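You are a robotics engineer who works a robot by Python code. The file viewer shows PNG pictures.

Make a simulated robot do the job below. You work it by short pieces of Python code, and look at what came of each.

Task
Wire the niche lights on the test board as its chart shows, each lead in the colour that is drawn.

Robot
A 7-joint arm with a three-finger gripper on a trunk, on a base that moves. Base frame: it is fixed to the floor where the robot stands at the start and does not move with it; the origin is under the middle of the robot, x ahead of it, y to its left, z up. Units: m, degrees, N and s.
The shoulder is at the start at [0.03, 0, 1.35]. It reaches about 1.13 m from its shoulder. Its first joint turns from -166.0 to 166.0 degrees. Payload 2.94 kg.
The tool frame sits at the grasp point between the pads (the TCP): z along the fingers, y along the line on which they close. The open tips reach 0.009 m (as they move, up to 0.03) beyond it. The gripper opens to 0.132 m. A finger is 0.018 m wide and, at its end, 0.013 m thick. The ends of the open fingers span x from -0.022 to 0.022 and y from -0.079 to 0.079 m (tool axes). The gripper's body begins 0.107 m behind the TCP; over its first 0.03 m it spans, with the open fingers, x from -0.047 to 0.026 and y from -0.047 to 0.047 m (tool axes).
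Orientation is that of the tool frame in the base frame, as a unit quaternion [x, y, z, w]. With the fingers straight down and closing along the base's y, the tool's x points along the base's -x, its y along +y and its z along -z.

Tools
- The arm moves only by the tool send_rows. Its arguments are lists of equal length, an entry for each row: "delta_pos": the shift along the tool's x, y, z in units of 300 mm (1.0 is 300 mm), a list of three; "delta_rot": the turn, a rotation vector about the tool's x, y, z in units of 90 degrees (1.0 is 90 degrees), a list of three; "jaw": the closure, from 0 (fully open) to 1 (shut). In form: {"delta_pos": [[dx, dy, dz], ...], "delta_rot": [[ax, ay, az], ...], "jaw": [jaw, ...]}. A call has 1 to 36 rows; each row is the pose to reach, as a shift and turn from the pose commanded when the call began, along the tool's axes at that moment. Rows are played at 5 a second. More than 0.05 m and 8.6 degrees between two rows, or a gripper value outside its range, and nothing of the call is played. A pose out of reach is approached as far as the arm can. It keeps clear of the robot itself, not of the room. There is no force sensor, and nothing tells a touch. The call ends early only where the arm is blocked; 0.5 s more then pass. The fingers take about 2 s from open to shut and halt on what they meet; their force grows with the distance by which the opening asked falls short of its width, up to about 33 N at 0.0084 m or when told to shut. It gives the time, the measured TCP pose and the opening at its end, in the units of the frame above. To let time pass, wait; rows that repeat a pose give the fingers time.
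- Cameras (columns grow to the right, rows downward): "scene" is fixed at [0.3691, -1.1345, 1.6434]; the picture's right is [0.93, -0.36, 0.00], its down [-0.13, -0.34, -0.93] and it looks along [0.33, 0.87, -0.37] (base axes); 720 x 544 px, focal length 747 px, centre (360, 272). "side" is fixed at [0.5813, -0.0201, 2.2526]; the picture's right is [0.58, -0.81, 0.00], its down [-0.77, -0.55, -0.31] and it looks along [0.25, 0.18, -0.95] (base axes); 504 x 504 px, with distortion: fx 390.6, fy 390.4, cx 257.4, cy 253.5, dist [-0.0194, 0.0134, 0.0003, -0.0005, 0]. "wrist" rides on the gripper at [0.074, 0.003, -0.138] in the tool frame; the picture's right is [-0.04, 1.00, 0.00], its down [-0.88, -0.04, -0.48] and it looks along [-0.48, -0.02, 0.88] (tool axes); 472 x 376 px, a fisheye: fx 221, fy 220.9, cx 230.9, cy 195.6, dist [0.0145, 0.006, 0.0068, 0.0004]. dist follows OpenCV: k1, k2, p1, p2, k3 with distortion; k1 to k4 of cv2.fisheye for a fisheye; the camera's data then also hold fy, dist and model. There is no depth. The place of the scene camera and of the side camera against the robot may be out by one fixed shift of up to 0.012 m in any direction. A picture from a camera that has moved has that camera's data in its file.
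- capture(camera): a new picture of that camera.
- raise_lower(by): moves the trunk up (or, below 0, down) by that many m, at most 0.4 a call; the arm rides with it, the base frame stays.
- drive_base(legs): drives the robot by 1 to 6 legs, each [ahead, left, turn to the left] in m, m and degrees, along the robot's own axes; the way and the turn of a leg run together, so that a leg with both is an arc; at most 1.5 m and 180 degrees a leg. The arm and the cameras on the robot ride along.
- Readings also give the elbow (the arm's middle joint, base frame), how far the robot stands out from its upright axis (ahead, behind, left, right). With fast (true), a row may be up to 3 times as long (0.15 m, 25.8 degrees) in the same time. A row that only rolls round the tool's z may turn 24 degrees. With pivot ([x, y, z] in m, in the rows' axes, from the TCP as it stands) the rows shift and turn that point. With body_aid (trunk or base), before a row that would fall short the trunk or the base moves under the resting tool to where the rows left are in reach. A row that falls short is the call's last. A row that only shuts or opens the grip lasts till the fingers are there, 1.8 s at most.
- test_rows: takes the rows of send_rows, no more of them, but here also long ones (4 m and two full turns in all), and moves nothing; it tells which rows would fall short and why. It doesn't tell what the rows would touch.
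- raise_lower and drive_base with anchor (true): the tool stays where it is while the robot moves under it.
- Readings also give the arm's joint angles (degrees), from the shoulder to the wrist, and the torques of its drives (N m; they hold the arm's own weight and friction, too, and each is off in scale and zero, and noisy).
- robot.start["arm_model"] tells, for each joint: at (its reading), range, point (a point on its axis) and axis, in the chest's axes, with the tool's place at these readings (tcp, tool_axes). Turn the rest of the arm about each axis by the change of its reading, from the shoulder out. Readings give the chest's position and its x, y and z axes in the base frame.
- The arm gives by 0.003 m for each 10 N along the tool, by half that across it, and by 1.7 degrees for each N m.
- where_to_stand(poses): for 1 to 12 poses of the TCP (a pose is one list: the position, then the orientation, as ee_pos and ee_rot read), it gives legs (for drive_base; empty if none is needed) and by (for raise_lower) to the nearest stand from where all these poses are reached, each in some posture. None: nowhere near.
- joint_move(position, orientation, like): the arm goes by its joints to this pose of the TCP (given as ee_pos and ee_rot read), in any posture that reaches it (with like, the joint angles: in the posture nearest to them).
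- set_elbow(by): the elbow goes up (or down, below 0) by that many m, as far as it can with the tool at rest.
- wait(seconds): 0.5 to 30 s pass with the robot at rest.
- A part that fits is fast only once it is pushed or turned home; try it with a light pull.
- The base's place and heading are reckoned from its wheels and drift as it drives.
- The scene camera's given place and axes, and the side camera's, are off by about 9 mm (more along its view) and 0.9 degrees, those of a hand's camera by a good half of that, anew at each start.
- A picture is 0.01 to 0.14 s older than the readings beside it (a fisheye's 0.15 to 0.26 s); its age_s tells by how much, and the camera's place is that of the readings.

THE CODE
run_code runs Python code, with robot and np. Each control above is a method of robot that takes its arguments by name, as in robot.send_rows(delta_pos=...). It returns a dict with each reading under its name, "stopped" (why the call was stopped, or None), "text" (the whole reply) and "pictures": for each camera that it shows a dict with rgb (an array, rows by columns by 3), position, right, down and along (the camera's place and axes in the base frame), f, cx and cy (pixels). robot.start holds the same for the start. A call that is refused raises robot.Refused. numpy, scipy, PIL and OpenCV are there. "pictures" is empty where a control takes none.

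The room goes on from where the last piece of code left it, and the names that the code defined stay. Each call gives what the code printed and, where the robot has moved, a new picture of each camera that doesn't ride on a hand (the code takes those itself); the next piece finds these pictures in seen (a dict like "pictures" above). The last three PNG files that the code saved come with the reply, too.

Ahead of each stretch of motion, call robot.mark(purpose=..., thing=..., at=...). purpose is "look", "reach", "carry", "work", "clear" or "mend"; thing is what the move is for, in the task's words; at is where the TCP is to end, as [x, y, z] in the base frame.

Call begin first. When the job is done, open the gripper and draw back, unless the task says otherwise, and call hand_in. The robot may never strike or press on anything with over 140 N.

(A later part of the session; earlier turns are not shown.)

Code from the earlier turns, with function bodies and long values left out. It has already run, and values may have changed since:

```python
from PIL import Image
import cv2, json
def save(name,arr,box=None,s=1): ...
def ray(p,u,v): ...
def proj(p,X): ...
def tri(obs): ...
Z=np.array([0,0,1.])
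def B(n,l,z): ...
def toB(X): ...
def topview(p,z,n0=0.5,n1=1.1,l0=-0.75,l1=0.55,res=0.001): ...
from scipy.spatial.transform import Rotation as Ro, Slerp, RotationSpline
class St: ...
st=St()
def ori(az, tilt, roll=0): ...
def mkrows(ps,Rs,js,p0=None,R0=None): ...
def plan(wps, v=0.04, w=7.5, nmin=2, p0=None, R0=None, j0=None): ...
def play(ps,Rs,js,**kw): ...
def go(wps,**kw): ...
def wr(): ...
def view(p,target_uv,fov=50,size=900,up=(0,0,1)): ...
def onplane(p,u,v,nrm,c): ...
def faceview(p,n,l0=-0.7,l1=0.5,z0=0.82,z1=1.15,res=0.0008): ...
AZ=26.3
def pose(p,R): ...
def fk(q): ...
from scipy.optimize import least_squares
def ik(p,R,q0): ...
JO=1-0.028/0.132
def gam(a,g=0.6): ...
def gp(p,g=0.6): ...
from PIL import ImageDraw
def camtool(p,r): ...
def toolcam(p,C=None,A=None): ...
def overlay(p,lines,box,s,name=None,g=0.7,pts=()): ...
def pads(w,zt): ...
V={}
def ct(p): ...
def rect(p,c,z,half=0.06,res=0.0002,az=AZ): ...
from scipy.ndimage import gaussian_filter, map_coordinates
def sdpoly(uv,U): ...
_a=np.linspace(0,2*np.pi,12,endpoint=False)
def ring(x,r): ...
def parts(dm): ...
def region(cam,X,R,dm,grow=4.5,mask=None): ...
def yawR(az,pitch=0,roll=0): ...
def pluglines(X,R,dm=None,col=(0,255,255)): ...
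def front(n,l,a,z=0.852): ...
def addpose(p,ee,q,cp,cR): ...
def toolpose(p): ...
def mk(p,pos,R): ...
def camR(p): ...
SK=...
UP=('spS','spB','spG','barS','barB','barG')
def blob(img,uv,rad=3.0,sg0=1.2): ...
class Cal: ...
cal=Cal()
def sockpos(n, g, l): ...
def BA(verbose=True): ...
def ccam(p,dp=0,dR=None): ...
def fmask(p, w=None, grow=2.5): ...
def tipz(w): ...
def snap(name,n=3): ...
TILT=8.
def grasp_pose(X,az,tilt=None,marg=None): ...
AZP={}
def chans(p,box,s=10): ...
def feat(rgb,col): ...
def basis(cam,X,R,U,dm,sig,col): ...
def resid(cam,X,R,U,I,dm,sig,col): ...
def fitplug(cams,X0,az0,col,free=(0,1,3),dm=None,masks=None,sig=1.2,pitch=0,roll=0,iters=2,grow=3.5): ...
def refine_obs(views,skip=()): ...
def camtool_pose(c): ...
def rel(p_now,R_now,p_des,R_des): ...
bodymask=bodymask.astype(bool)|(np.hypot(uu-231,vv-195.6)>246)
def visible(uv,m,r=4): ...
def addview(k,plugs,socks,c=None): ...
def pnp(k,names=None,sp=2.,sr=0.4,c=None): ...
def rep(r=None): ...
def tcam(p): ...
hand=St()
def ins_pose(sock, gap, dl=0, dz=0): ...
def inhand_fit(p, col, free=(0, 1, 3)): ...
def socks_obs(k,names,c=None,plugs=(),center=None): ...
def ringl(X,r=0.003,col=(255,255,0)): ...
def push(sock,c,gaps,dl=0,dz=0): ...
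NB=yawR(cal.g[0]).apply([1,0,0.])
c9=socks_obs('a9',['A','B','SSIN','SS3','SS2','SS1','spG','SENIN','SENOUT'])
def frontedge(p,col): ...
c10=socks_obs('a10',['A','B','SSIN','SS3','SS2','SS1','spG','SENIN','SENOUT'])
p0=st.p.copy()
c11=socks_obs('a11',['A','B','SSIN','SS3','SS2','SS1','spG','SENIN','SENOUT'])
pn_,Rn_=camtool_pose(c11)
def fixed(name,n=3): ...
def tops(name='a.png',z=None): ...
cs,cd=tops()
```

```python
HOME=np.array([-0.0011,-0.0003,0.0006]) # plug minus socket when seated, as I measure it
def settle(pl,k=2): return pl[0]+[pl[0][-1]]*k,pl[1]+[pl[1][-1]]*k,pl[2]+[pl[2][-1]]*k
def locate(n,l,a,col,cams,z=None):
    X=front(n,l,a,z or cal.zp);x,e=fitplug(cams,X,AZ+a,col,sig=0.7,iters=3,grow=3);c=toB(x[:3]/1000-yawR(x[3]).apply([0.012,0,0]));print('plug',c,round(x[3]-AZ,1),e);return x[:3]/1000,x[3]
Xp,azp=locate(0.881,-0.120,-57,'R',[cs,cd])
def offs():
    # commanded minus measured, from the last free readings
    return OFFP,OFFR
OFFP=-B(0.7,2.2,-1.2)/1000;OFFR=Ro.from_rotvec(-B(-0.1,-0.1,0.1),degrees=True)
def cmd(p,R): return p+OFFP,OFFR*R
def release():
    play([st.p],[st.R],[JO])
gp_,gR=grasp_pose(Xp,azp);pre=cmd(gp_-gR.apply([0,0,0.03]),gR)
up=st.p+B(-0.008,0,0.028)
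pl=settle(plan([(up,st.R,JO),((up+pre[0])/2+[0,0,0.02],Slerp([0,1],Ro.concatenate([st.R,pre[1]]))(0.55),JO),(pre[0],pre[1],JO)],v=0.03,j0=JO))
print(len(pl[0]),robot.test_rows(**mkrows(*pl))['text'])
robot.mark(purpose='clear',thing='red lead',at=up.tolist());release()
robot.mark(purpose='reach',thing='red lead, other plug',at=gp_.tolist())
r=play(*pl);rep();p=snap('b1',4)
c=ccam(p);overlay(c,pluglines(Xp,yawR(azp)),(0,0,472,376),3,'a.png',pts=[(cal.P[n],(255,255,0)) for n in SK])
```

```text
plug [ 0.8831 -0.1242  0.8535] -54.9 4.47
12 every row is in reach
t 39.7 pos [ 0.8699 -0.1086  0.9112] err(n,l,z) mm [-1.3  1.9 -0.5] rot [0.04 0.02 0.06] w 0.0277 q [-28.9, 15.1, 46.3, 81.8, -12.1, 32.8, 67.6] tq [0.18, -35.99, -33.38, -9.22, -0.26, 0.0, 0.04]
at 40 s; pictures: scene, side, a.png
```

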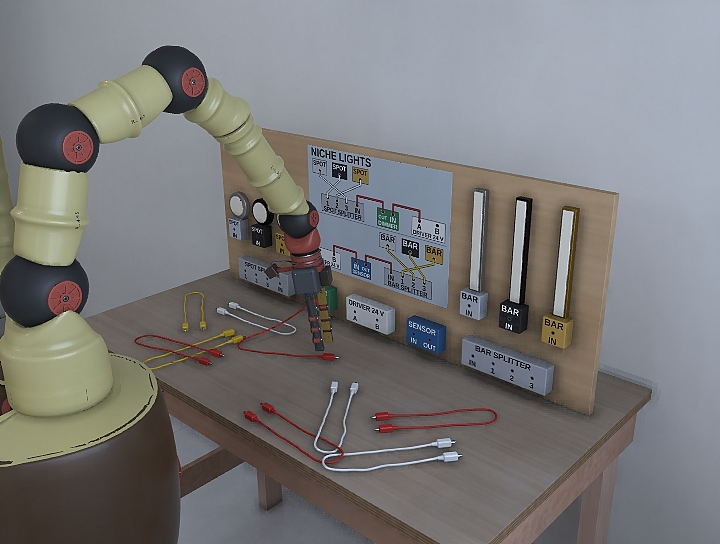

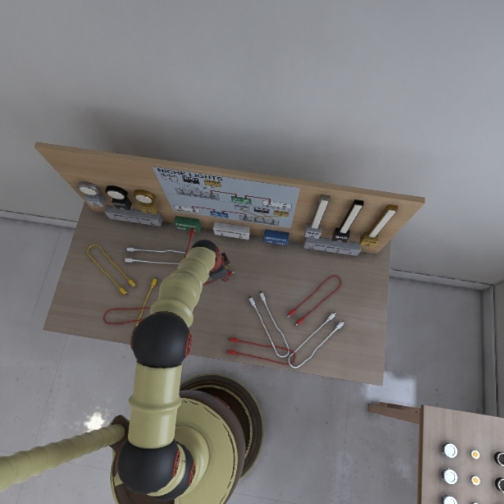

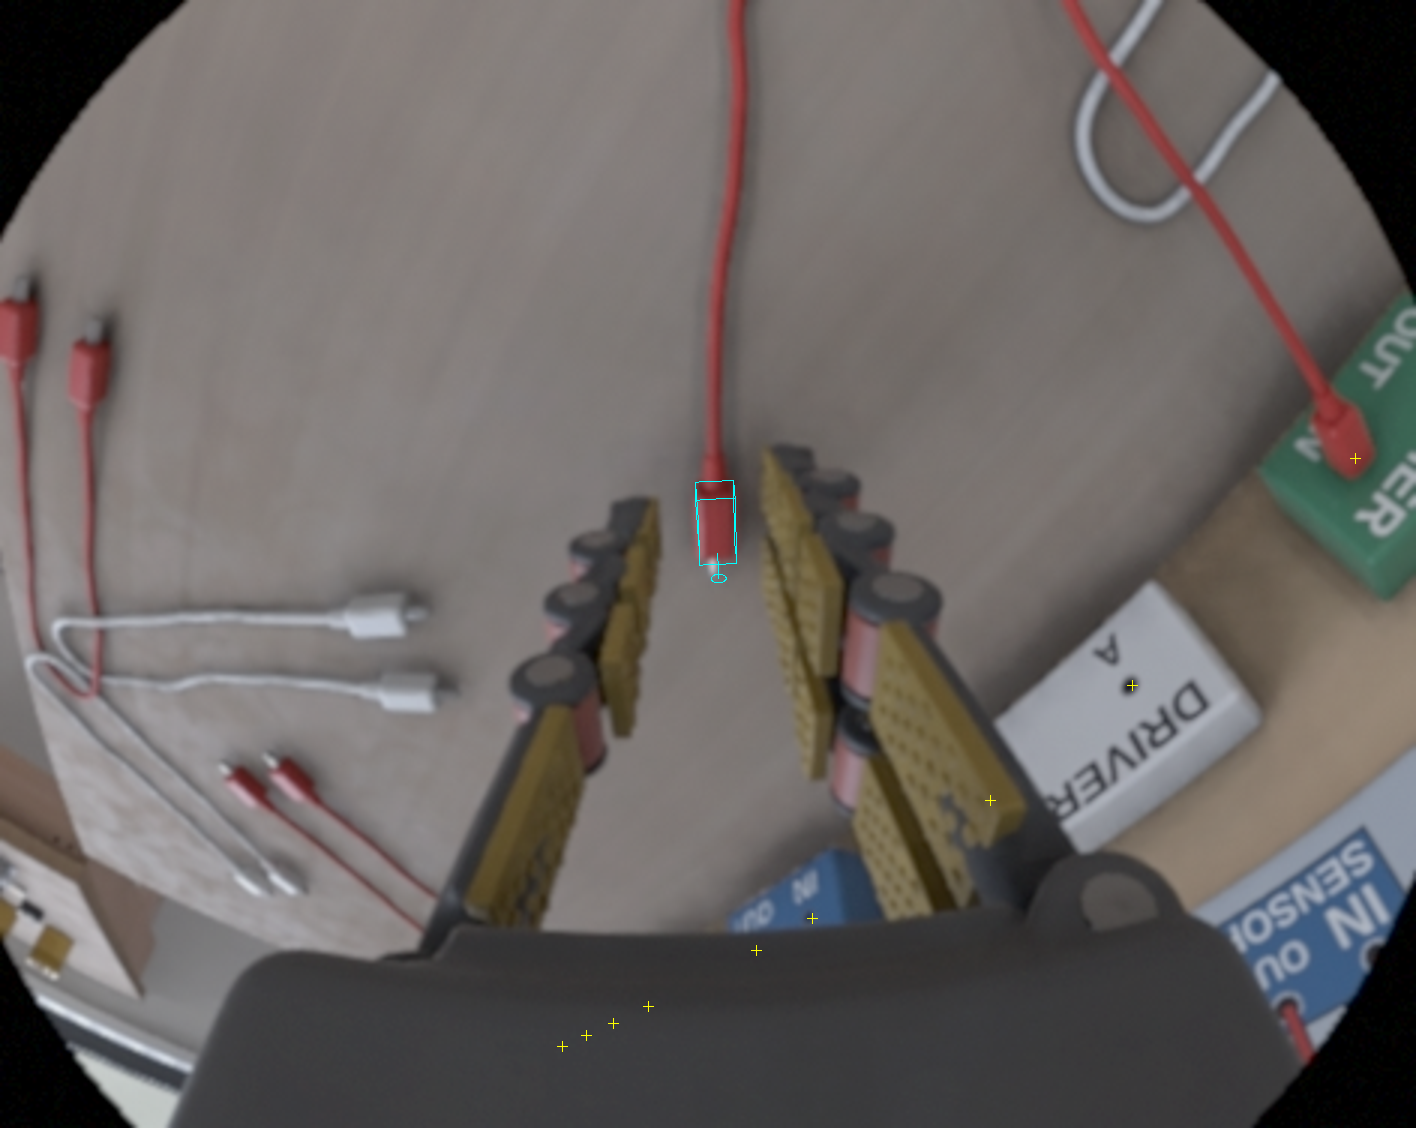

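```python
STATIC={'R1a','R1b','R3a','R3b','R4a','R4b','W1a','W1b','W2a','W2b','W3a','W3b','Y1a','Y1b','Y2a'}
PLUGGED={'DIMIN':'R'}
REF=[]  # well located views for label templates
def faceax(): a=yawR(cal.g[0]);return a.apply([1,0,0.]),a.apply([0,1,0.])
def patchgrid(X,hl,hz,res=0.0005):
    nn,ll=faceax();a=np.arange(-hl,hl+1e-9,res);b=np.arange(-hz,hz+1e-9,res)
    return X-a[None,:,None]*ll-b[:,None,None]*Z
def sample(c,G):
    uv=proj(c,G).astype(np.float32);return cv2.remap(c['gray'],uv[...,0],uv[...,1],cv2.INTER_CUBIC),uv
def prep(c):
    c['gray']=c['rgb'].astype(np.float32).mean(2);c['mask']=fmask(c)|bodymask;return c
def clear(c,uv):
    u=np.round(uv[::3,::3,0]).astype(int);v=np.round(uv[::3,::3,1]).astype(int)
    return u.min()>=1 and v.min()>=1 and u.max()<471 and v.max()<375 and not c['mask'][v,u].any()
def labels():
    nn,ll=faceax();o={}
    for n in SK:
        o[n+'_t']=cal.P[n]+Z*0.019
        o[n+'_b']=cal.P[n]-Z*0.0165
    o['drv_t']=(cal.P['A']+cal.P['B'])/2+Z*0.019
    return o
def label_obs(c):
    obs=[];nn,ll=faceax()
    for n,X in labels().items():
        hl,hz=(0.012,0.008) if n.endswith('_b') else (0.014,0.008)
        G=patchgrid(X,hl,hz);I0,uv=sample(c,G)
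        if not clear(c,uv): continue
        def area(uv): return abs(np.cross(uv[0,-1]-uv[0,0],uv[-1,0]-uv[0,0]))
        a0=area(uv)
        if a0<90: continue
        best=None
        for rc in REF:
            T,ut=sample(rc,G)
            if not clear(rc,ut) or area(ut)<120: continue
            I,_=sample(c,patchgrid(X,hl+0.004,hz+0.004));m=cv2.matchTemplate(I,T,cv2.TM_CCOEFF_NORMED);i,j=np.unravel_index(m.argmax(),m.shape)
            if not(0<i<m.shape[0]-1 and 0<j<m.shape[1]-1) or m[i,j]<0.9: continue
            sc=area(ut)*(m[i,j]-0.85)
            if best is None or sc>best[0]:
                dj=(m[i,j-1]-m[i,j+1])/(2*(m[i,j-1]-2*m[i,j]+m[i,j+1]));di=(m[i-1,j]-m[i+1,j])/(2*(m[i-1,j]-2*m[i,j]+m[i+1,j]))
                best=(sc,X-ll*((j+dj)*0.0005-0.004)-Z*((i+di)*0.0005-0.004))
        if best: obs.append((n,X,proj(c,best[1]),0.25))
    return obs
def sock_obs(c,center=None,search=3):
    obs=[]
    for n in SK:
        if n in PLUGGED: continue
        uv=proj(c,cal.P[n]);rp=0.003*221/np.linalg.norm(cal.P[n]-c['position'])
        if rp<1.5 or not(visible(uv,c['mask'],3) or n==center): continue
        if n in('spB','barB') and rp<2.6: continue
        g=gaussian_filter(c['gray'],rp*0.5)-gaussian_filter(c['gray'],rp*1.3);u,v=np.round(uv).astype(int);w_=search
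        sub=g[v-w_:v+w_+1,u-w_:u+w_+1];i,j=np.unravel_index(sub.argmin(),sub.shape);uv=np.array([u-w_+j,v-w_+i],float)
        try: obs.append((n,cal.P[n],blob(c['rgb'],blob(c['rgb'],uv,rp+1.5,rp*0.7),rp+1.2,rp*0.7),0.15))
        except Exception as ex: pass
    return obs
def plug_obs(c):
    obs=[]
    for n in STATIC:
        uv=proj(c,cal.P[n])
        if np.linalg.norm(cal.P[n]-c['position'])>0.5 or not visible(uv,c['mask'],7): continue
        a=AZP[n];x,e=fitplug([c],cal.P[n]+yawR(a).apply([0.012,0,0]),a,n[0],masks=[c['mask']],sig=1.0 if n[0]=='W' else 1.45)
        obs.append((n,cal.P[n],proj(c,x[:3]/1000-yawR(x[3]).apply([0.012,0,0])),0.3))
    return obs
def solve(c0,obs,sp=1.0,sr=0.07):
    p0,R0=camtool_pose(c0)
    def cam(x):
        R=Ro.from_rotvec(x[3:],degrees=True)*R0;return mk(c0,p0+x[:3]/1000+R.apply(cal.C),R*cal.Rc)
    if not obs: return c0,np.zeros(6),np.r_[[sp]*3,[sr]*3],np.zeros((0,2))
    X=np.array([o[1] for o in obs]);U=np.array([o[2] for o in obs]);sg=np.array([o[3] for o in obs])[:,None]
    def f(x): return np.r_[((proj(cam(x),X)-U)/sg).ravel(),x/np.r_[[sp]*3,[sr]*3]]
    s=least_squares(f,np.zeros(6),loss='soft_l1');s=least_squares(f,s.x,loss='cauchy',f_scale=1.5)
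    e=U-proj(cam(s.x),X);J=np.stack([(f(s.x+1e-3*d)-f(s.x))/1e-3 for d in np.eye(6)],1)
    return cam(s.x),s.x,np.sqrt(np.diag(np.linalg.inv(J.T@J))),e
def localize(p,center=None,plugs=True,verbose=True):
    c0=prep(ccam(p));po=plug_obs(c0) if plugs else []
    obs=sock_obs(c0,center)+label_obs(c0)+po;c,x,sd,e=solve(c0,obs)
    obs=sock_obs(c,center,2)+label_obs(c)+po;c,x,sd,e=solve(c0,obs);c['obs']=obs;c['res']=e
    print('loc',np.round(toB(x[:3]),2),np.round(x[3:],2),'sd',np.round(sd[:3],2))
    if verbose: print(' '.join('%s(%.1f,%.1f)'%(o[0],*ee) for o,ee in zip(obs,e)))
    return c
def refcam(c): return prep(dict(c))
REF+=[refcam(cal.cams['a5']),refcam(c11),refcam(cal.cams['a4'])]
save('a.png',faceview(c11,1.0211,-0.35,0.4,0.85,1.07,0.0005))
c=localize(V['b1'])
def fit_target(c,Xp,azp,col,name='b.png',free=(0,1,3)):
    x,e=fitplug([c],Xp,azp,col,masks=[c['mask']],sig=1.0 if col=='W' else 1.45,free=free,iters=3)
    print('target moved',np.round(toB(x[:3]-Xp*1000),1),round(x[3]-azp,1),'fit',e,x[4:6])
    overlay(c,pluglines(x[:3]/1000,yawR(*x[3:6])),(177,115,297,225),8,name);return x[:3]/1000,x[3]
Xp,azp=fit_target(c,Xp,azp,'R')
```

```text
loc [ 1.52  0.77 -0.29] [-0.03 -0.    0.04] sd [0.23 0.18 0.16]
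A(0.1,-0.0) A_t(-0.1,0.1) A_b(-0.2,-0.1) R4b(-0.6,-0.7) R3a(0.1,0.2) W2a(0.0,0.2) R4a(-0.1,-0.2) W2b(-0.0,-0.1)
target moved [0.3 0.9 0. ] -1.3 fit 3.78 [0. 0.]
at 40 s; pictures: a.png, b.png
```

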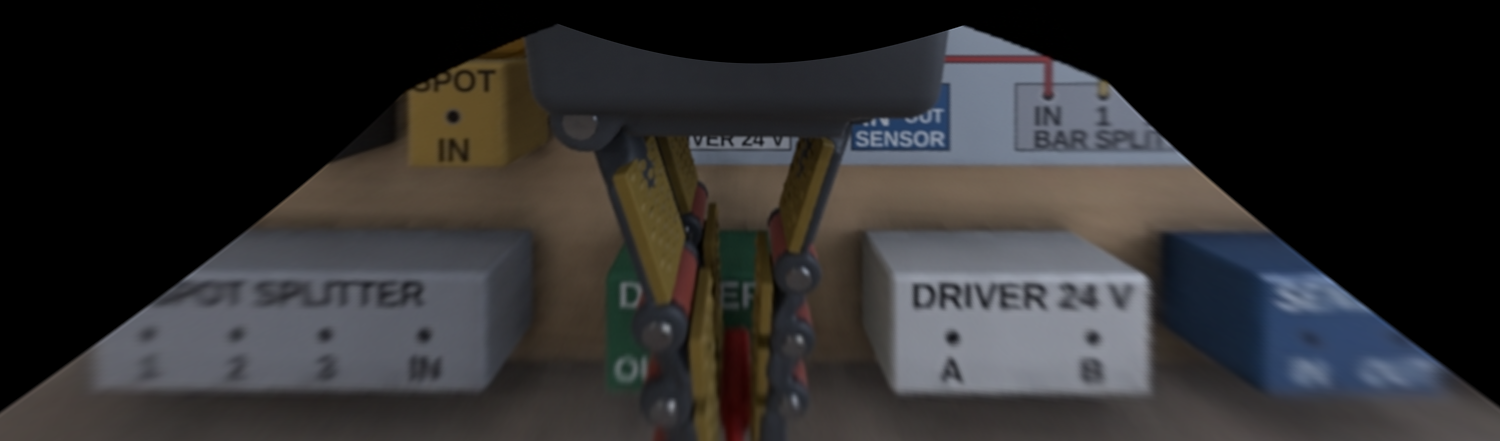

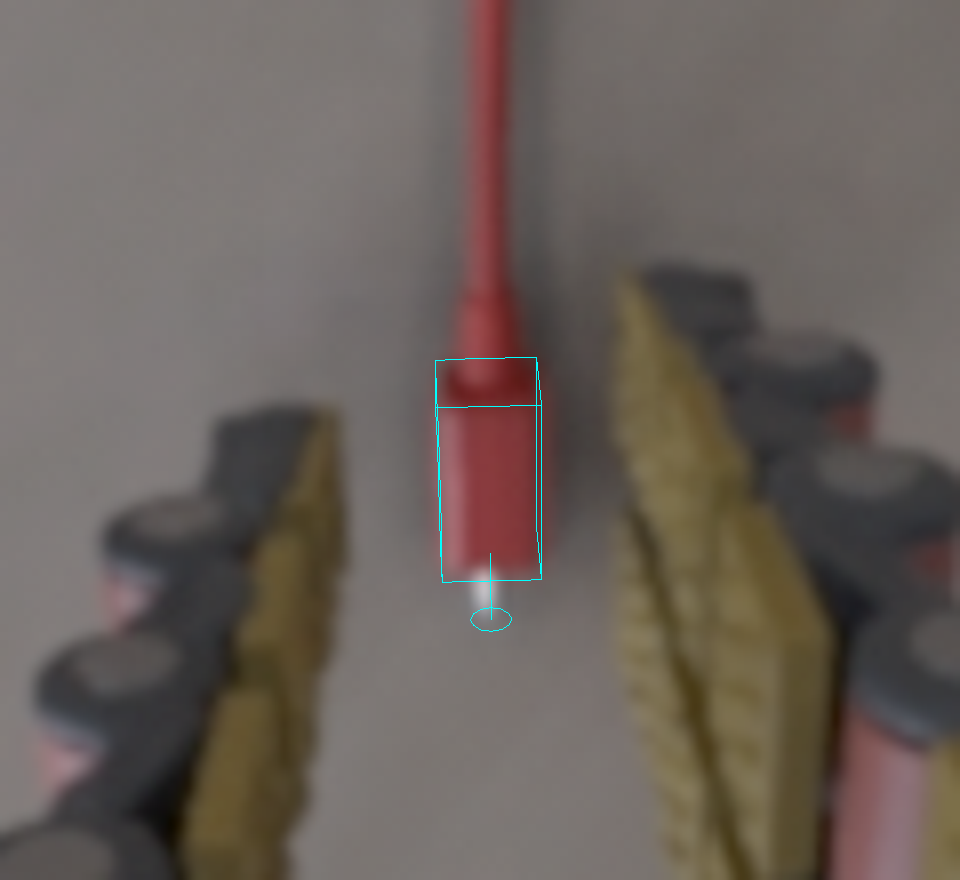

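```python
def grab(c,Xp,azp,col,name,dz=0.0,tilt=None,marg=None):
    gp_,gR=grasp_pose(Xp,azp,tilt,marg);gp_=gp_+[0,0,dz];tp,tR=rel(*camtool_pose(c),gp_,gR)
    ps,Rs,js=plan([(tp,tR,st.jaw)],v=0.014,nmin=4)
    r=play(ps+[tp],Rs+[tR],js+[1.0]);rep();p=snap(name,4)
    c2=localize(p);pn_,Rn_=camtool_pose(c2);print('at grasp',np.round(toB(pn_-gp_)*1000,2))
    hand.X=Rn_.inv().apply(Xp-pn_);print('in hand',hand.X*1000,'yaw',(Rn_.inv()*yawR(azp)).as_euler('xyz',degrees=True))
    hand.X[1]=-0.0005
    t=np.degrees(np.arcsin(-Rn_.apply([1,0,0])[2]));hand.R=ori(0,t).inv();hand.col=col
    overlay(tcam(p),pluglines(hand.X,hand.R),(197,140,277,225),11,'a.png',g=0.6);print(frontedge(p,col));return c2
c=grab(c,Xp,azp,'R','b2')
```

```text
t 42.0 pos [ 0.8737 -0.1109  0.8812] err(n,l,z) mm [-0.7  2.4 -0.2] rot [-0.2  -0.05 -0.  ] w 0.0129 q [-28.8, 18.2, 47.4, 79.9, -13.8, 30.7, 70.5] tq [0.32, -37.54, -32.85, -8.64, -0.11, 0.0, 0.0]
loc [ 0.91  0.25 -0.44] [-0.05  0.02  0.03] sd [0.21 0.17 0.13]
A(0.1,-0.0) A_t(-0.0,0.1) A_b(-0.2,-0.0) R4b(-0.3,-0.3) R3a(0.7,1.3) W2a(-0.2,0.3) R4a(-0.1,-0.1) W2b(0.0,-0.2)
at grasp [-0.55 -0.46 -0.31]
in hand [-22.9965   0.7748  30.5708] yaw [-179.8859   -8.2278  179.9785]
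[55 56 57 58 59 60 61 62 63 64 62 55 40 22  9  2  0  1  2  4  5  5]
at 42 s; pictures: scene, side, a.png
```

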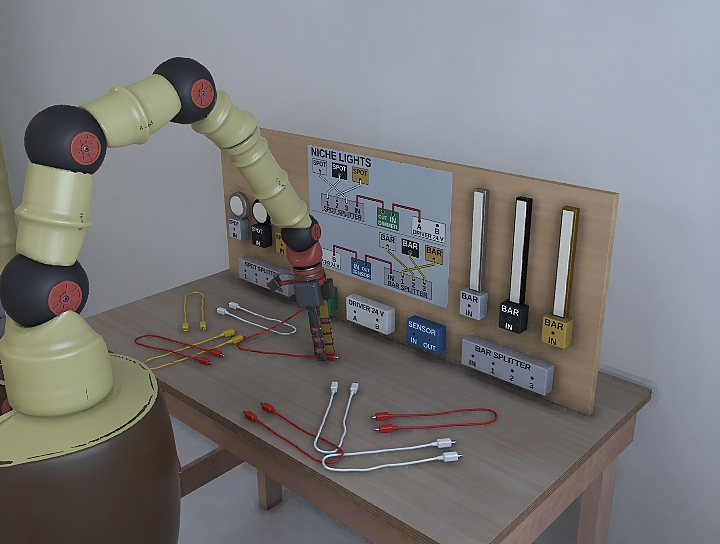

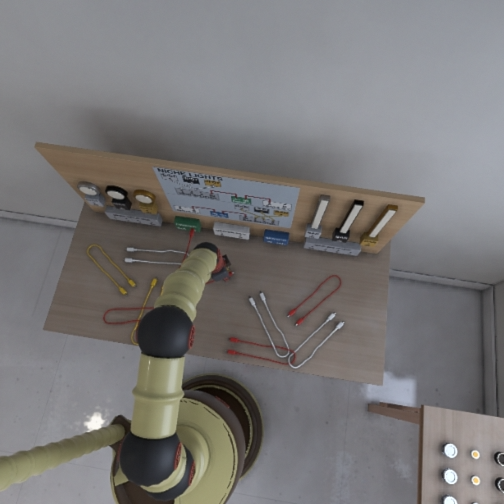

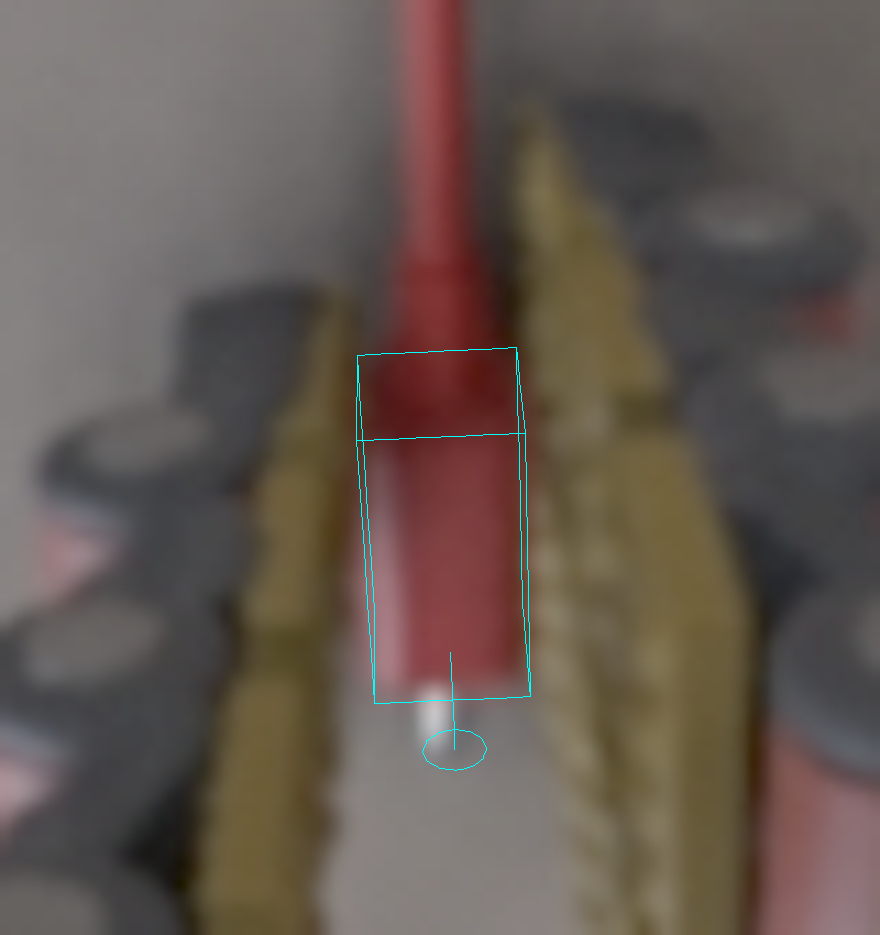

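```python
HOME=np.array([-0.0011,-0.0001,0.0006])
def ins_pose(sock,gap,dl=0,dz=0):
    Rp=yawR(cal.g[0]);X=cal.P[sock]+Rp.apply(HOME+[-gap,dl,dz]);R=Rp*hand.R.inv();return X-R.apply(hand.X),R
OFFS=[]
def note_off(c):
    global OFFP,OFFR
    pn_,Rn_=camtool_pose(c);OFFP=st.p-pn_;OFFR=st.R*Rn_.inv();OFFS.append((toB(pn_),toB(OFFP)*1000,toB(OFFR.as_rotvec(degrees=True))));print('off',OFFS[-1][1:])
def plug_err(c,sock):
    pn_,Rn_=camtool_pose(c);Rp=yawR(cal.g[0]);e=Rp.inv().apply(pn_+Rn_.apply(hand.X)-cal.P[sock])-HOME
    print('plug from home (n,l,z) mm',np.round(e*1000,2),'angle',np.round((Rp.inv()*Rn_*hand.R).as_rotvec(degrees=True),2));return e
def show_ins(c,sock,name='a.png'):
    pn_,Rn_=camtool_pose(c);overlay(c,pluglines(pn_+Rn_.apply(hand.X),Rn_*hand.R)+ringl(cal.P[sock]),(202,150,272,235),11,name,g=0.55)
def carry(sock,via,name,thing,gap=0.015,v=0.035):
    tp,tR=cmd(*ins_pose(sock,gap))
    pl=settle(plan([(a,b,1.) for a,b in via]+[(tp-NB*0.022+Z*0.002,tR,1.),(tp,tR,1.)],v=v))
    t=robot.test_rows(**mkrows(*[x[:36] for x in pl]))['text'];print(len(pl[0]),t)
    if not t.startswith('every'): raise Exception('reach')
    robot.mark(purpose='carry',thing=thing,at=ins_pose(sock,0)[0].tolist())
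    play(*pl);rep();p=snap(name,4);c=localize(p,center=sock,plugs=False);note_off(c);plug_err(c,sock);print(frontedge(p,hand.col));show_ins(c,sock);save('b.png',gam(p['rgb'],0.8),None,2);return c
def mixR(a,b,s): return Slerp([0,1],Ro.concatenate([a,b]))(s)
note_off(c)
tR=cmd(*ins_pose('A',0))[1]
c=carry('A',[(st.p+B(0.008,0.004,0.025),mixR(st.R,tR,0.15))],'b3','red lead')
```

```text
off (array([-0.1557, -2.254 ,  0.9409]), array([ 0.2418,  0.0152, -0.0523]))
12 every row is in reach
t 44.9 pos [ 0.977  -0.0756  0.9302] err(n,l,z) mm [-0.7  2.1  0.2] rot [ 0.02 -0.32 -0.1 ] w 0.0129 q [-28.7, 26.5, 37.6, 70.6, -0.2, 36.5, 2.9] tq [0.4, -44.35, -35.45, -10.5, 0.1, -0.35, -0.02]
loc [ 0.09 -0.49  1.28] [-0.   -0.    0.02] sd [0.1  0.11 0.1 ]
SS3(0.0,0.0) SSIN(0.0,-0.1) DIMOUT(-1.2,0.1) A(0.1,-0.3) SENIN(-0.1,-0.1) SENOUT(-0.0,0.0) BSIN(0.1,0.0) SSIN_t(-0.1,0.0) B_b(-0.0,0.2) SENIN_t(0.0,0.1) SENIN_b(-0.1,0.1)
off (array([ 0.5439, -1.6872, -1.2494]), array([0.02  , 0.2968, 0.0775]))
plug from home (n,l,z) mm [-15.57  -0.53   2.32] angle [ 0.22 -0.28 -0.13]
[37 37 38 40 41 43 44 44 46 45 43 35 22  9  0 -3 -3 -3 -3 -2 -1 -1]
at 45 s; pictures: scene, side, a.png, b.png
```

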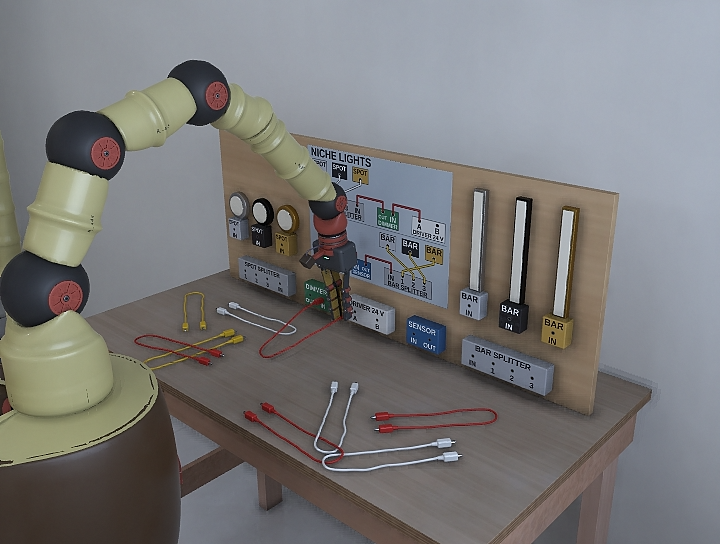

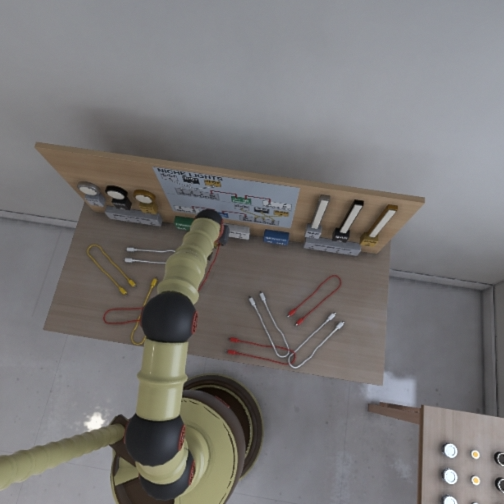

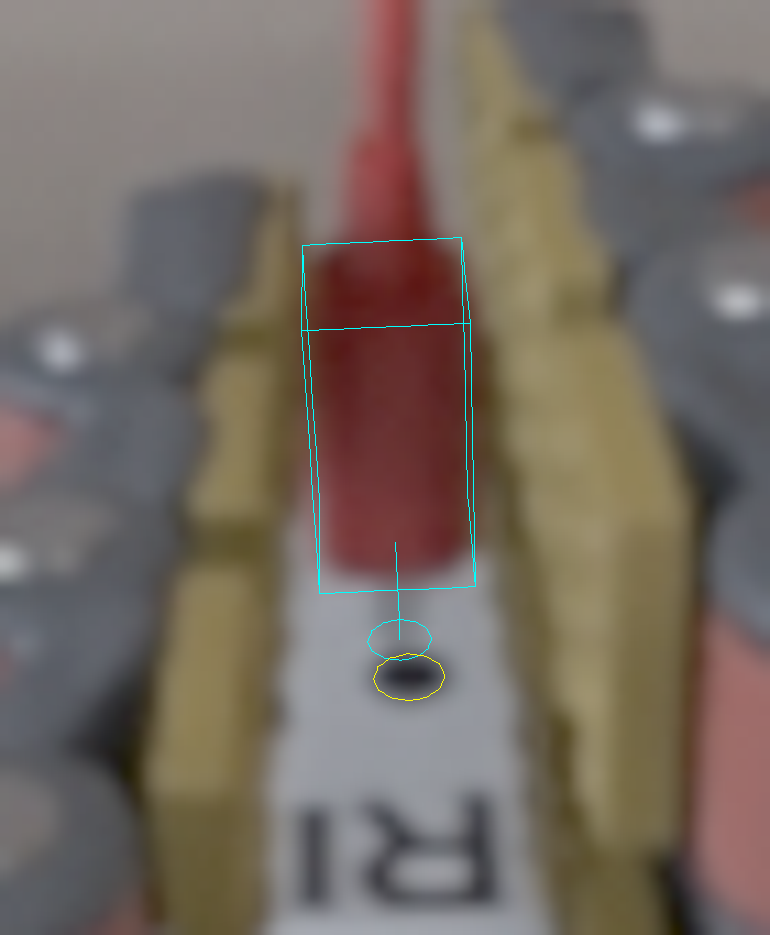

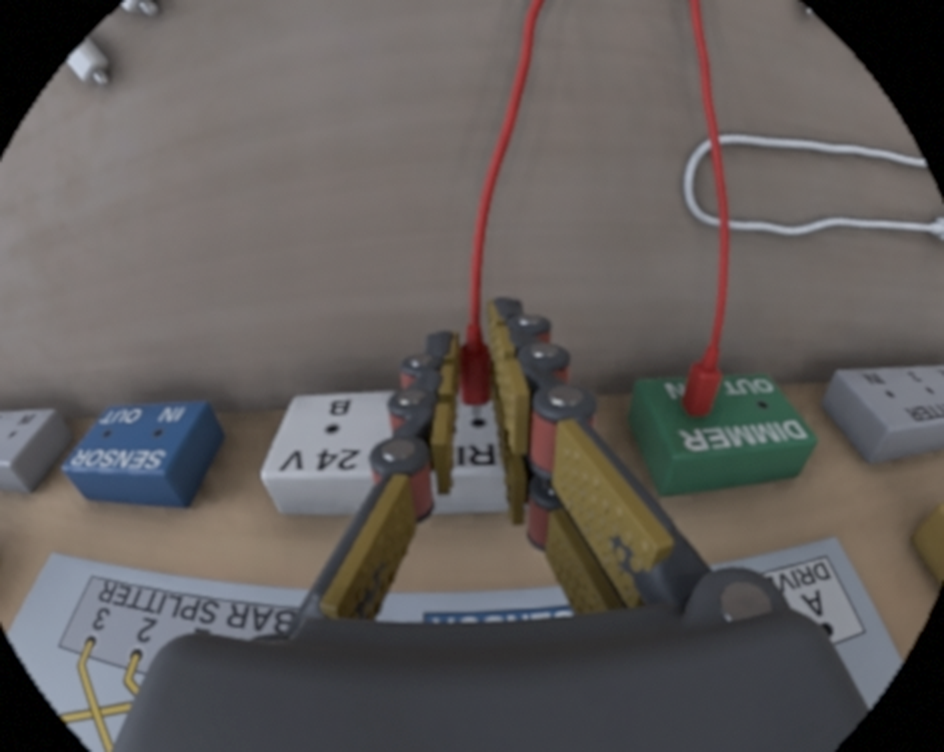

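```python
def tq6(): return st.last['joint torques'][5]
def insert1(c,sock,name,thing,dl=0,dz=0):
    nn,ll=faceax()
    for o in c.get('obs',[]):
        if o[0]==sock:
            X=onplane(c,*o[2],nn,cal.P[sock]@nn);d=(X-cal.P[sock]);print('socket seen off by l,z',round(d@ll*1000,2),round(d[2]*1000,2));cal.P[sock]=cal.P[sock]+ll*(d@ll)
    robot.mark(purpose='work',thing=thing,at=ins_pose(sock,0)[0].tolist())
    g0=-plug_err(c,sock)[0];t0=np.array(st.last['joint torques'])
    ps,Rs=push(sock,c,[min(g0-0.0005,0.0135),0.0115,0.009,0.0065,0.005,0.005],dl,dz)
    hand.home=push(sock,c,[0.],dl,dz);hand.t0=t0
    play(ps,Rs,[1.]*len(ps));rep();print('dtq',np.round(np.array(st.last['joint torques'])-t0,1))
    p=snap(name,3);c2=localize(p,plugs=False,verbose=False);e=plug_err(c2,sock);print(frontedge(p,hand.col));return c2,e
def insert2(sock,name,over=0.004,pull=0.0035):
    hp,hR=hand.home[0][0],hand.home[1][0]
    ps=[hp+NB*d for d in(-0.002,0.001,over,over)]
    play(ps,[hR]*4,[1.]*4);rep();print('dtq push',np.round(np.array(st.last['joint torques'])-hand.t0,1))
    ps=[hp+NB*d for d in(0.0,-pull,-pull)]
    play(ps,[hR]*3,[1.]*3);rep();print('dtq pull',np.round(np.array(st.last['joint torques'])-hand.t0,1))
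    p=snap(name,3);c2=localize(p,plugs=False,verbose=False);e=plug_err(c2,sock);print(frontedge(p,hand.col));show_ins(c2,sock);return c2,e
REF.append(c)
c,e=insert1(c,'A','b4','red lead into DRIVER A')
if e[0]>-0.0078: c,e=insert2('A','b5')
else: show_ins(c,'A')
```

```text
socket seen off by l,z 0.1 -0.37
plug from home (n,l,z) mm [-15.57  -0.63   2.32] angle [ 0.22 -0.28 -0.13]
t 46.2 pos [ 0.9866 -0.0745  0.9288] err(n,l,z) mm [-1.8  2.7  1. ] rot [-0.1  -0.05 -0.14] w 0.013 q [-28.9, 28.7, 36.5, 68.4, -0.6, 38.3, 3.2] tq [1.81, -43.43, -37.0, -12.54, -0.19, -1.71, 0.01]
dtq [ 1.4  0.9 -1.5 -2.  -0.3 -1.4  0. ]
loc [-0.66 -0.41  0.13] [0.01 0.01 0.03] sd [0.08 0.1  0.09]
plug from home (n,l,z) mm [-7.24  0.58 -1.  ] angle [-0.11  0.29 -0.05]
[36 36 37 38 39 40 41 42 42 43 42 36 24 12  3 -1 -3 -3 -2 -2 -2 -2]
t 47.1 pos [ 0.9925 -0.0749  0.9299] err(n,l,z) mm [-4.9  2.2  2.1] rot [-0.01  0.39  0.09] w 0.013 q [-28.8, 30.3, 35.6, 66.8, -0.5, 39.6, 2.8] tq [2.13, -43.82, -40.38, -15.86, -0.25, -4.25, 0.04]
dtq push [ 1.7  0.5 -4.9 -5.4 -0.4 -3.9  0.1]
t 47.8 pos [ 0.9921 -0.0748  0.9294] err(n,l,z) mm [2.2 2.3 1.6] rot [-0.11 -0.53  0.11] w 0.013 q [-28.9, 29.0, 36.3, 68.1, -0.8, 37.9, 3.2] tq [-0.31, -41.94, -31.88, -8.39, 0.12, 0.77, 0.05]
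dtq pull [-0.7  2.4  3.6  2.1  0.   1.1  0.1]
loc [ 0.62  0.06 -1.43] [0.03 0.04 0.08] sd [0.08 0.09 0.09]
plug from home (n,l,z) mm [ 0.01  0.44 -0.99] angle [-0.11 -0.22  0.2 ]
[33 33 34 35 37 38 40 43 44 44 43 37 25 13  4  0  0  0  0  0  0  0]
at 48 s; pictures: scene, side, a.png
```

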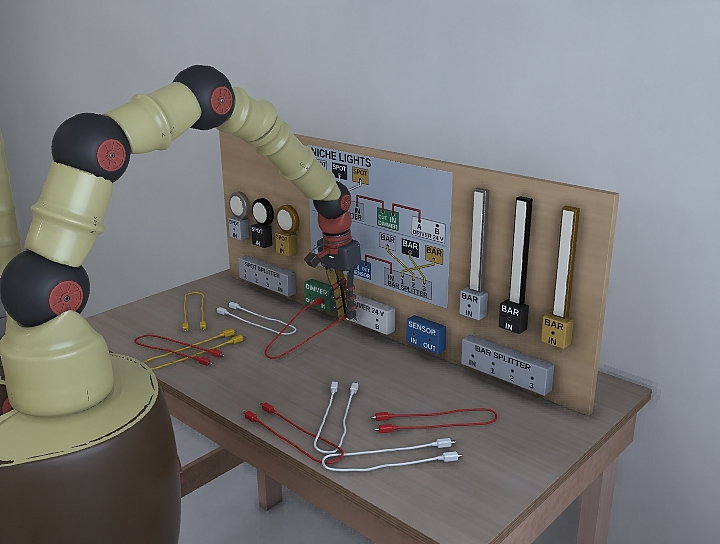

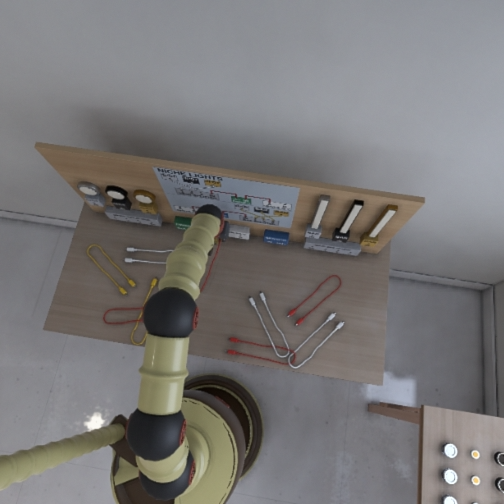

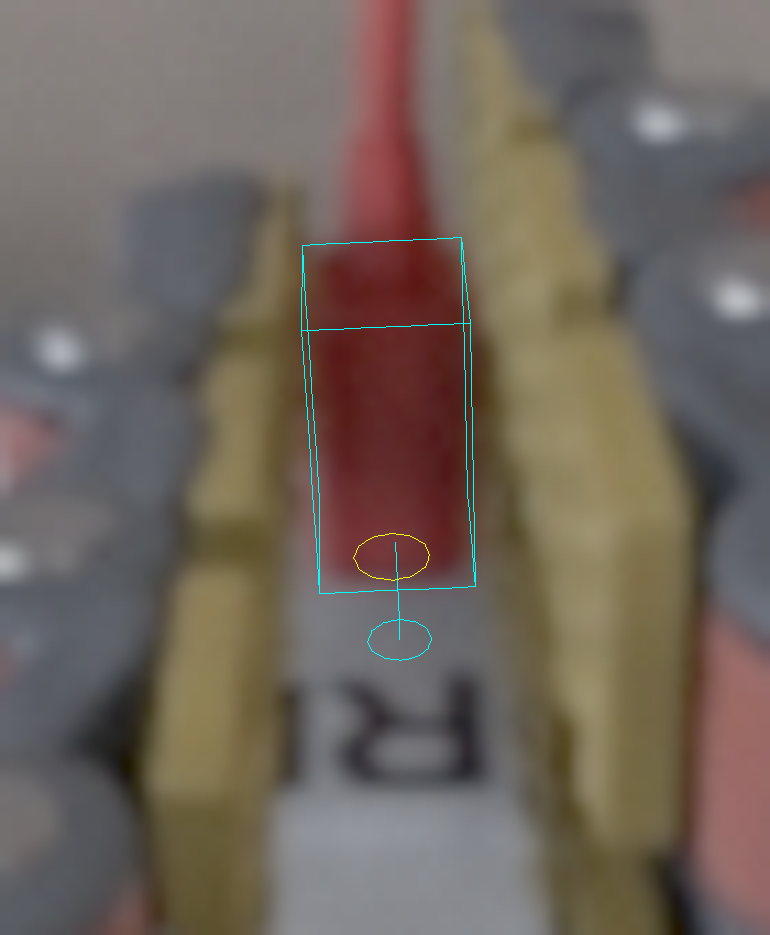

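```python
HOME=np.array([-0.0011,0.0001,0.0001]);PLUGGED['A']='R'
print({k:round(v-AZ,1) for k,v in AZP.items()})
cs,cd=tops('b.png')
Xp,azp=locate(0.777,-0.372,145,'R',[cs,cd])
def simq(ps,Rs,q0=None,ch=None):
    q=np.array(q0 if q0 is not None else st.last['joint angles']);ch=np.array(ch if ch is not None else st.last['chest position']);out=[]
    for p,R in zip(ps,Rs):
        q,e=ik(p-ch,R,q);out.append(np.r_[q,e])
    return np.array(out)
def azof(R): v=R.apply([-1,0,0]);return np.degrees(np.arctan2(v[1],v[0]))
def armaz(p): d=np.array(p)[:2]-(np.array(st.last['chest position'])[:2]+[0.0256,0.001]);return np.degrees(np.arctan2(d[1],d[0]))
def wrapaz(az,p):
    a=armaz(p);return a+(az-a+180)%360-180
def approach(Xp,azp,via=(),retreat=True,h=0.03,tilt=None,jaw=None,marg=None):
    jaw=JO if jaw is None else jaw
    gp_,gR=grasp_pose(Xp,azp,tilt,marg);pre=cmd(gp_-gR.apply([0,0,h]),gR)
    a0=wrapaz(azof(st.R),st.p);a1=wrapaz(azp,pre[0]);pts=[]
    start=st.p+B(-0.008,0,0.028) if retreat else st.p
    if retreat: pts.append((start,st.R,JO))
    via=list(via) or [(start+pre[0])/2+[0,0,0.025]]
    P=[start]+via+[pre[0]];s=np.cumsum([np.linalg.norm(b-a) for a,b in zip(P[:-1],P[1:])]);s=s/s[-1]
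    for p_,s_ in zip(via,s): pts.append((p_,OFFR*ori(a0+(a1-a0)*min(1,s_*1.08),TILT),jaw))
    pts.append((pre[0],pre[1],jaw))
    pl=settle(plan(pts,v=0.04,j0=JO if retreat else st.jaw),1)
    t=robot.test_rows(**mkrows(*[x[:36] for x in pl]))['text'];print(len(pl[0]),t)
    print('q end',np.round(simq(pl[0][::3]+[pl[0][-1],gp_],pl[1][::3]+[pl[1][-1],gR])[-2:],1));return pl,gp_,t.startswith('every')
pl,gp_,ok=approach(Xp,azp-5)
```

```text
{'W3a': np.float64(-38.3), 'R4b': np.float64(140.9), 'R4a': np.float64(140.8), 'W2b': np.float64(30.6), 'W2a': np.float64(36.1), 'R2a': np.float64(29.9), 'R3a': np.float64(89.5), 'R1b': np.float64(-77.4), 'R1a': np.float64(-79.2), 'Y2b': np.float64(-10.0), 'Y2a': np.float64(-11.4), 'Y1a': np.float64(-126.2), 'Y1b': np.float64(-125.9), 'W1b': np.float64(94.7), 'W1a': np.float64(95.3), 'W3b': np.float64(-39.8), 'R2b': np.float64(29.6), 'R3b': np.float64(88.9), 'Y3a': np.float64(87.0), 'Y3b': np.float64(85.7)}
plug [ 0.7774 -0.3713  0.8535] 140.3 4.61
21 every row is in reach
q end [[   4.6   23.5   42.9   72.9    2.4   49.  -167.9    0. ]
 [   4.4   25.    44.3   72.8    2.7   45.9 -168.     0. ]]
at 48 s; pictures: scene, side, b.png
```

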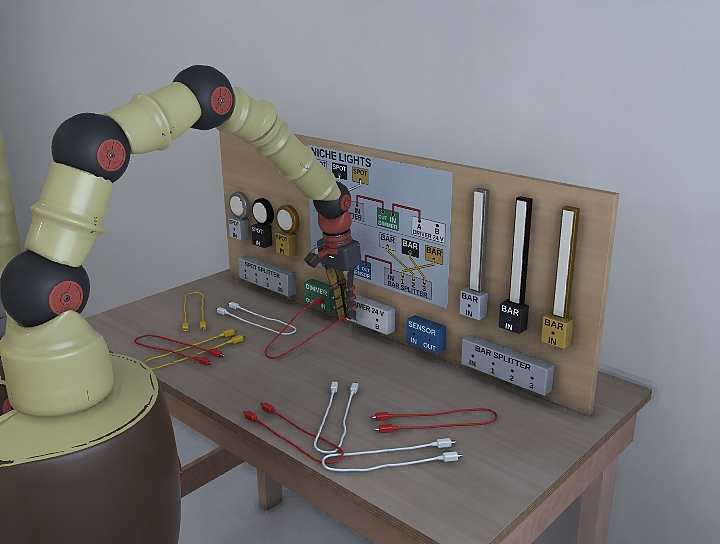

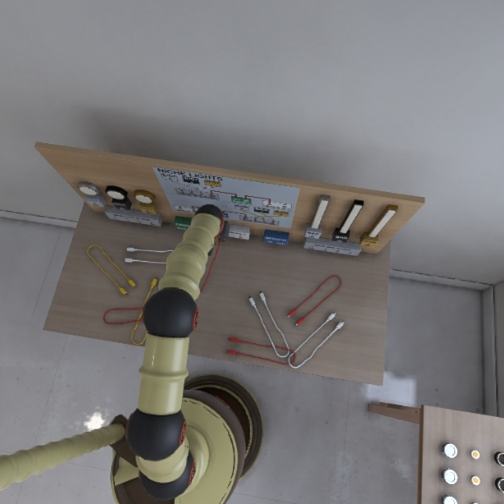

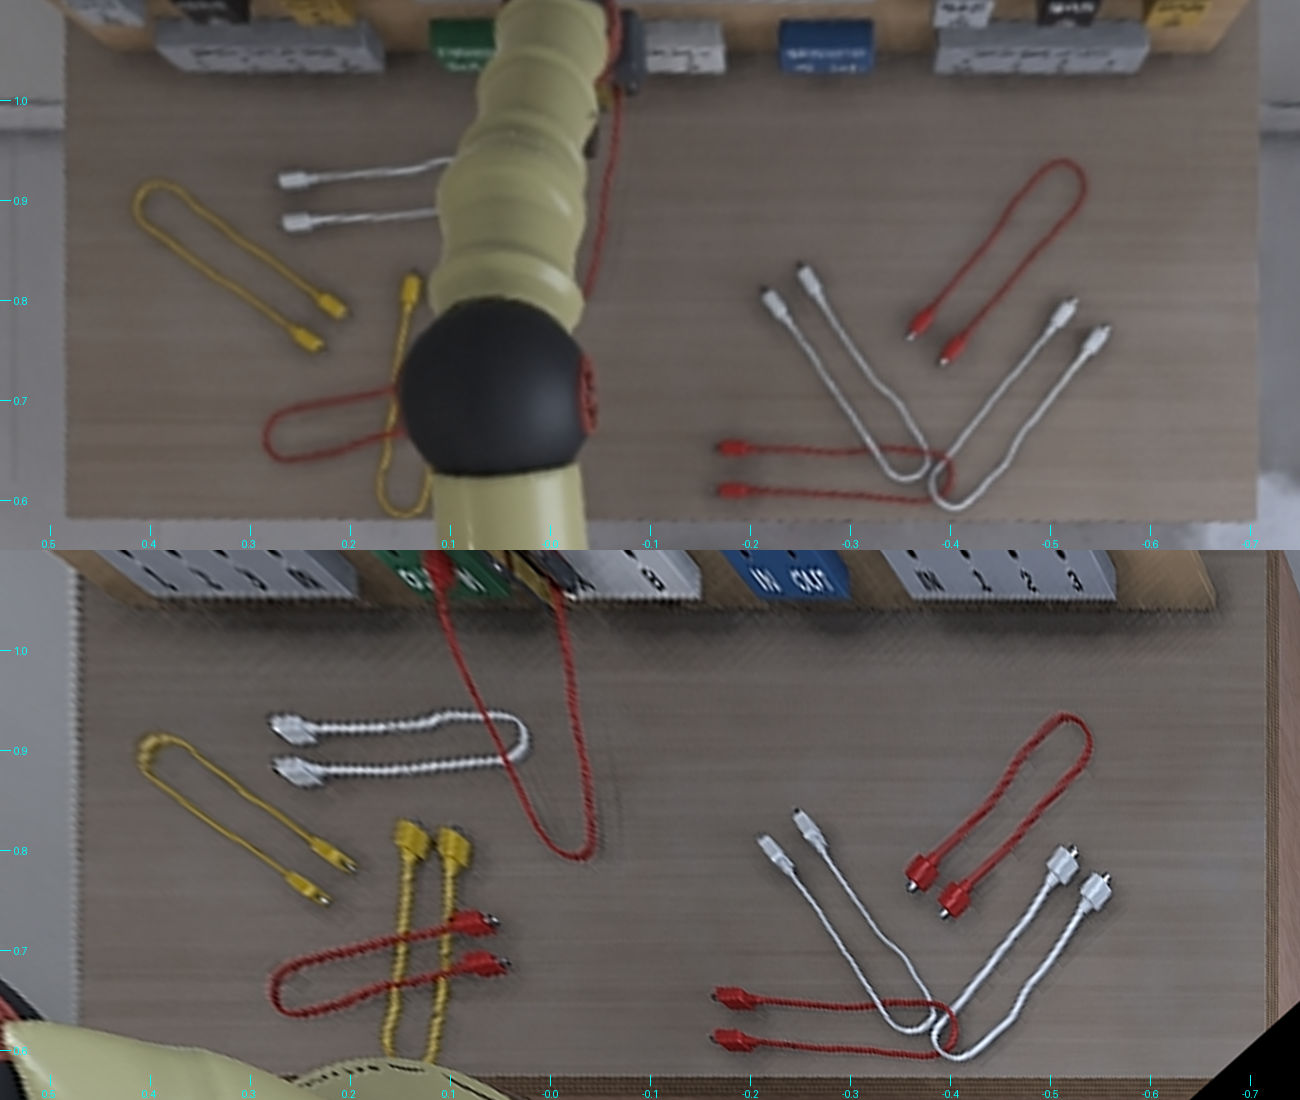

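```python
def boxpts(x0,x1,y0,y1,z0,z1,s=0.012):
    g=[np.linspace(a,b,max(2,int((b-a)/s)+1)) for a,b in((x0,x1),(y0,y1),(z0,z1))];return np.stack(np.meshgrid(*g),-1).reshape(-1,3)
def handpts(w):
    zt=tipz(w);o=[boxpts(-.009,.009,-w/2-.013,-w/2,zt-.02,zt),boxpts(-.022,.022,w/2,w/2+.013,zt-.02,zt),boxpts(-.011,.011,-w/2-.02,-w/2,zt-.075,zt-.02),boxpts(-.024,.024,w/2,w/2+.02,zt-.075,zt-.02),
     boxpts(-.024,.024,-.04,.04,-.107,-.06),boxpts(-.027,.027,-.047,.047,-.17,-.107),boxpts(-.048,-.026,-.017,.017,-.158,-.116),boxpts(.062,.102,-.018,.018,-.168,-.13)]
    for z in np.arange(-.17,-.27,-.02): o.append(np.stack([.041*np.cos(_a),.041*np.sin(_a),np.full(12,z)],1))
    return np.vstack(o)
FN=1.0211;BN=1.055;TZ=0.8475
def obst():
    o={'table':(0.578,1.237,-0.71,0.485,0.80,TZ),'board':(BN,1.072,-0.662,0.44,TZ,1.288),'wall':(1.262,1.5,-2,3,0,3)}
    for nm,(a,b) in dict(SS=(0.165,0.357),DIM=(0.014,0.097),DRV=(-0.175,-0.047),SEN=(-0.318,-0.235),BS=(-0.58,-0.385)).items(): o[nm]=(FN,BN,a,b,0.874,0.932)
    for n in UP:
        l=toB(cal.P[n])[1];o[n]=(FN,BN,l-.024,l+.024,0.985,1.04)
        o[n+'lamp']=(FN+.008,BN,l-.034,l+.034,1.04,1.112) if n[:2]=='sp' else (FN+.012,BN,l-.013,l+.013,1.04,1.265)
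    for n in PLUGGED:
        _,l,z=toB(cal.P[n]);o['plug '+n]=(FN-.038,FN,l-.007,l+.007,z-.007,z+.007)
    return o
def boxdist(Pb,b):
    lo_=np.array(b[0::2]);hi_=np.array(b[1::2]);d=np.maximum(lo_-Pb,Pb-hi_);return np.linalg.norm(np.maximum(d,0),axis=1)+np.minimum(d.max(1),0)
def clearance(pl,skip=(),lim=0.02):
    res={};O=obst()
    for i,(p,R,j) in enumerate(zip(*pl)):
        Pb=toB(R.apply(handpts(max(0.012,(1-j)*0.132)))+p-OFFP)
        for k,b in O.items():
            if k in skip: continue
            d=boxdist(Pb,b).min()
            if d<lim and d<res.get(k,(9,))[0]: res[k]=(round(float(d),4),i)
    print('clearance',res);return res
pl,gp_,ok=approach(Xp,azp-2.5);clearance(pl)
def run_approach(pl,gp_,thing,name,rel_thing=None):
    if rel_thing: robot.mark(purpose='clear',thing=rel_thing,at=(st.p+B(-0.008,0,0.028)).tolist());release()
    robot.mark(purpose='reach',thing=thing,at=gp_.tolist());play(*pl);rep();p=snap(name,4);c=localize(p);note_off(c);save('a.png',gam(p['rgb'],0.8),None,2);return c
STATIC.discard('R4a')
c=run_approach(pl,gp_,'second red lead','c1','red lead');Xp,azp=fit_target(c,Xp,azp,'R')
```

```text
21 every row is in reach
q end [[   4.3   23.6   42.8   72.8    2.    49.1 -169.8    0. ]
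 [   4.1   25.1   44.2   72.7    2.3   46.  -169.9    0. ]]
clearance {'DRV': (0.0084, 0), 'plug A': (0.0063, 0)}
t 53.7 pos [ 0.7921 -0.3856  0.91  ] err(n,l,z) mm [0.1 0.8 0.8] rot [-0.2  -0.04  0.07] w 0.0275 q [3.6, 22.8, 42.1, 74.4, 1.9, 48.4, -169.1] tq [0.39, -39.97, -33.49, -9.22, 0.04, 0.6, 0.04]
loc [ 0.91 -0.3  -1.38] [ 0.02 -0.01  0.04] sd [0.18 0.24 0.25]
R3a(0.1,0.1) W2a(-0.1,-0.1) W3a(-0.1,-0.0) W2b(-0.1,-0.1) W3b(0.2,0.3)
off (array([-0.9339, -0.8006,  1.0784]), array([ 0.1584,  0.0643, -0.0283]))
target moved [0.4 0.6 0. ] 0.1 fit 4.82 [0. 0.]
at 54 s; pictures: scene, side, a.png, b.png
```

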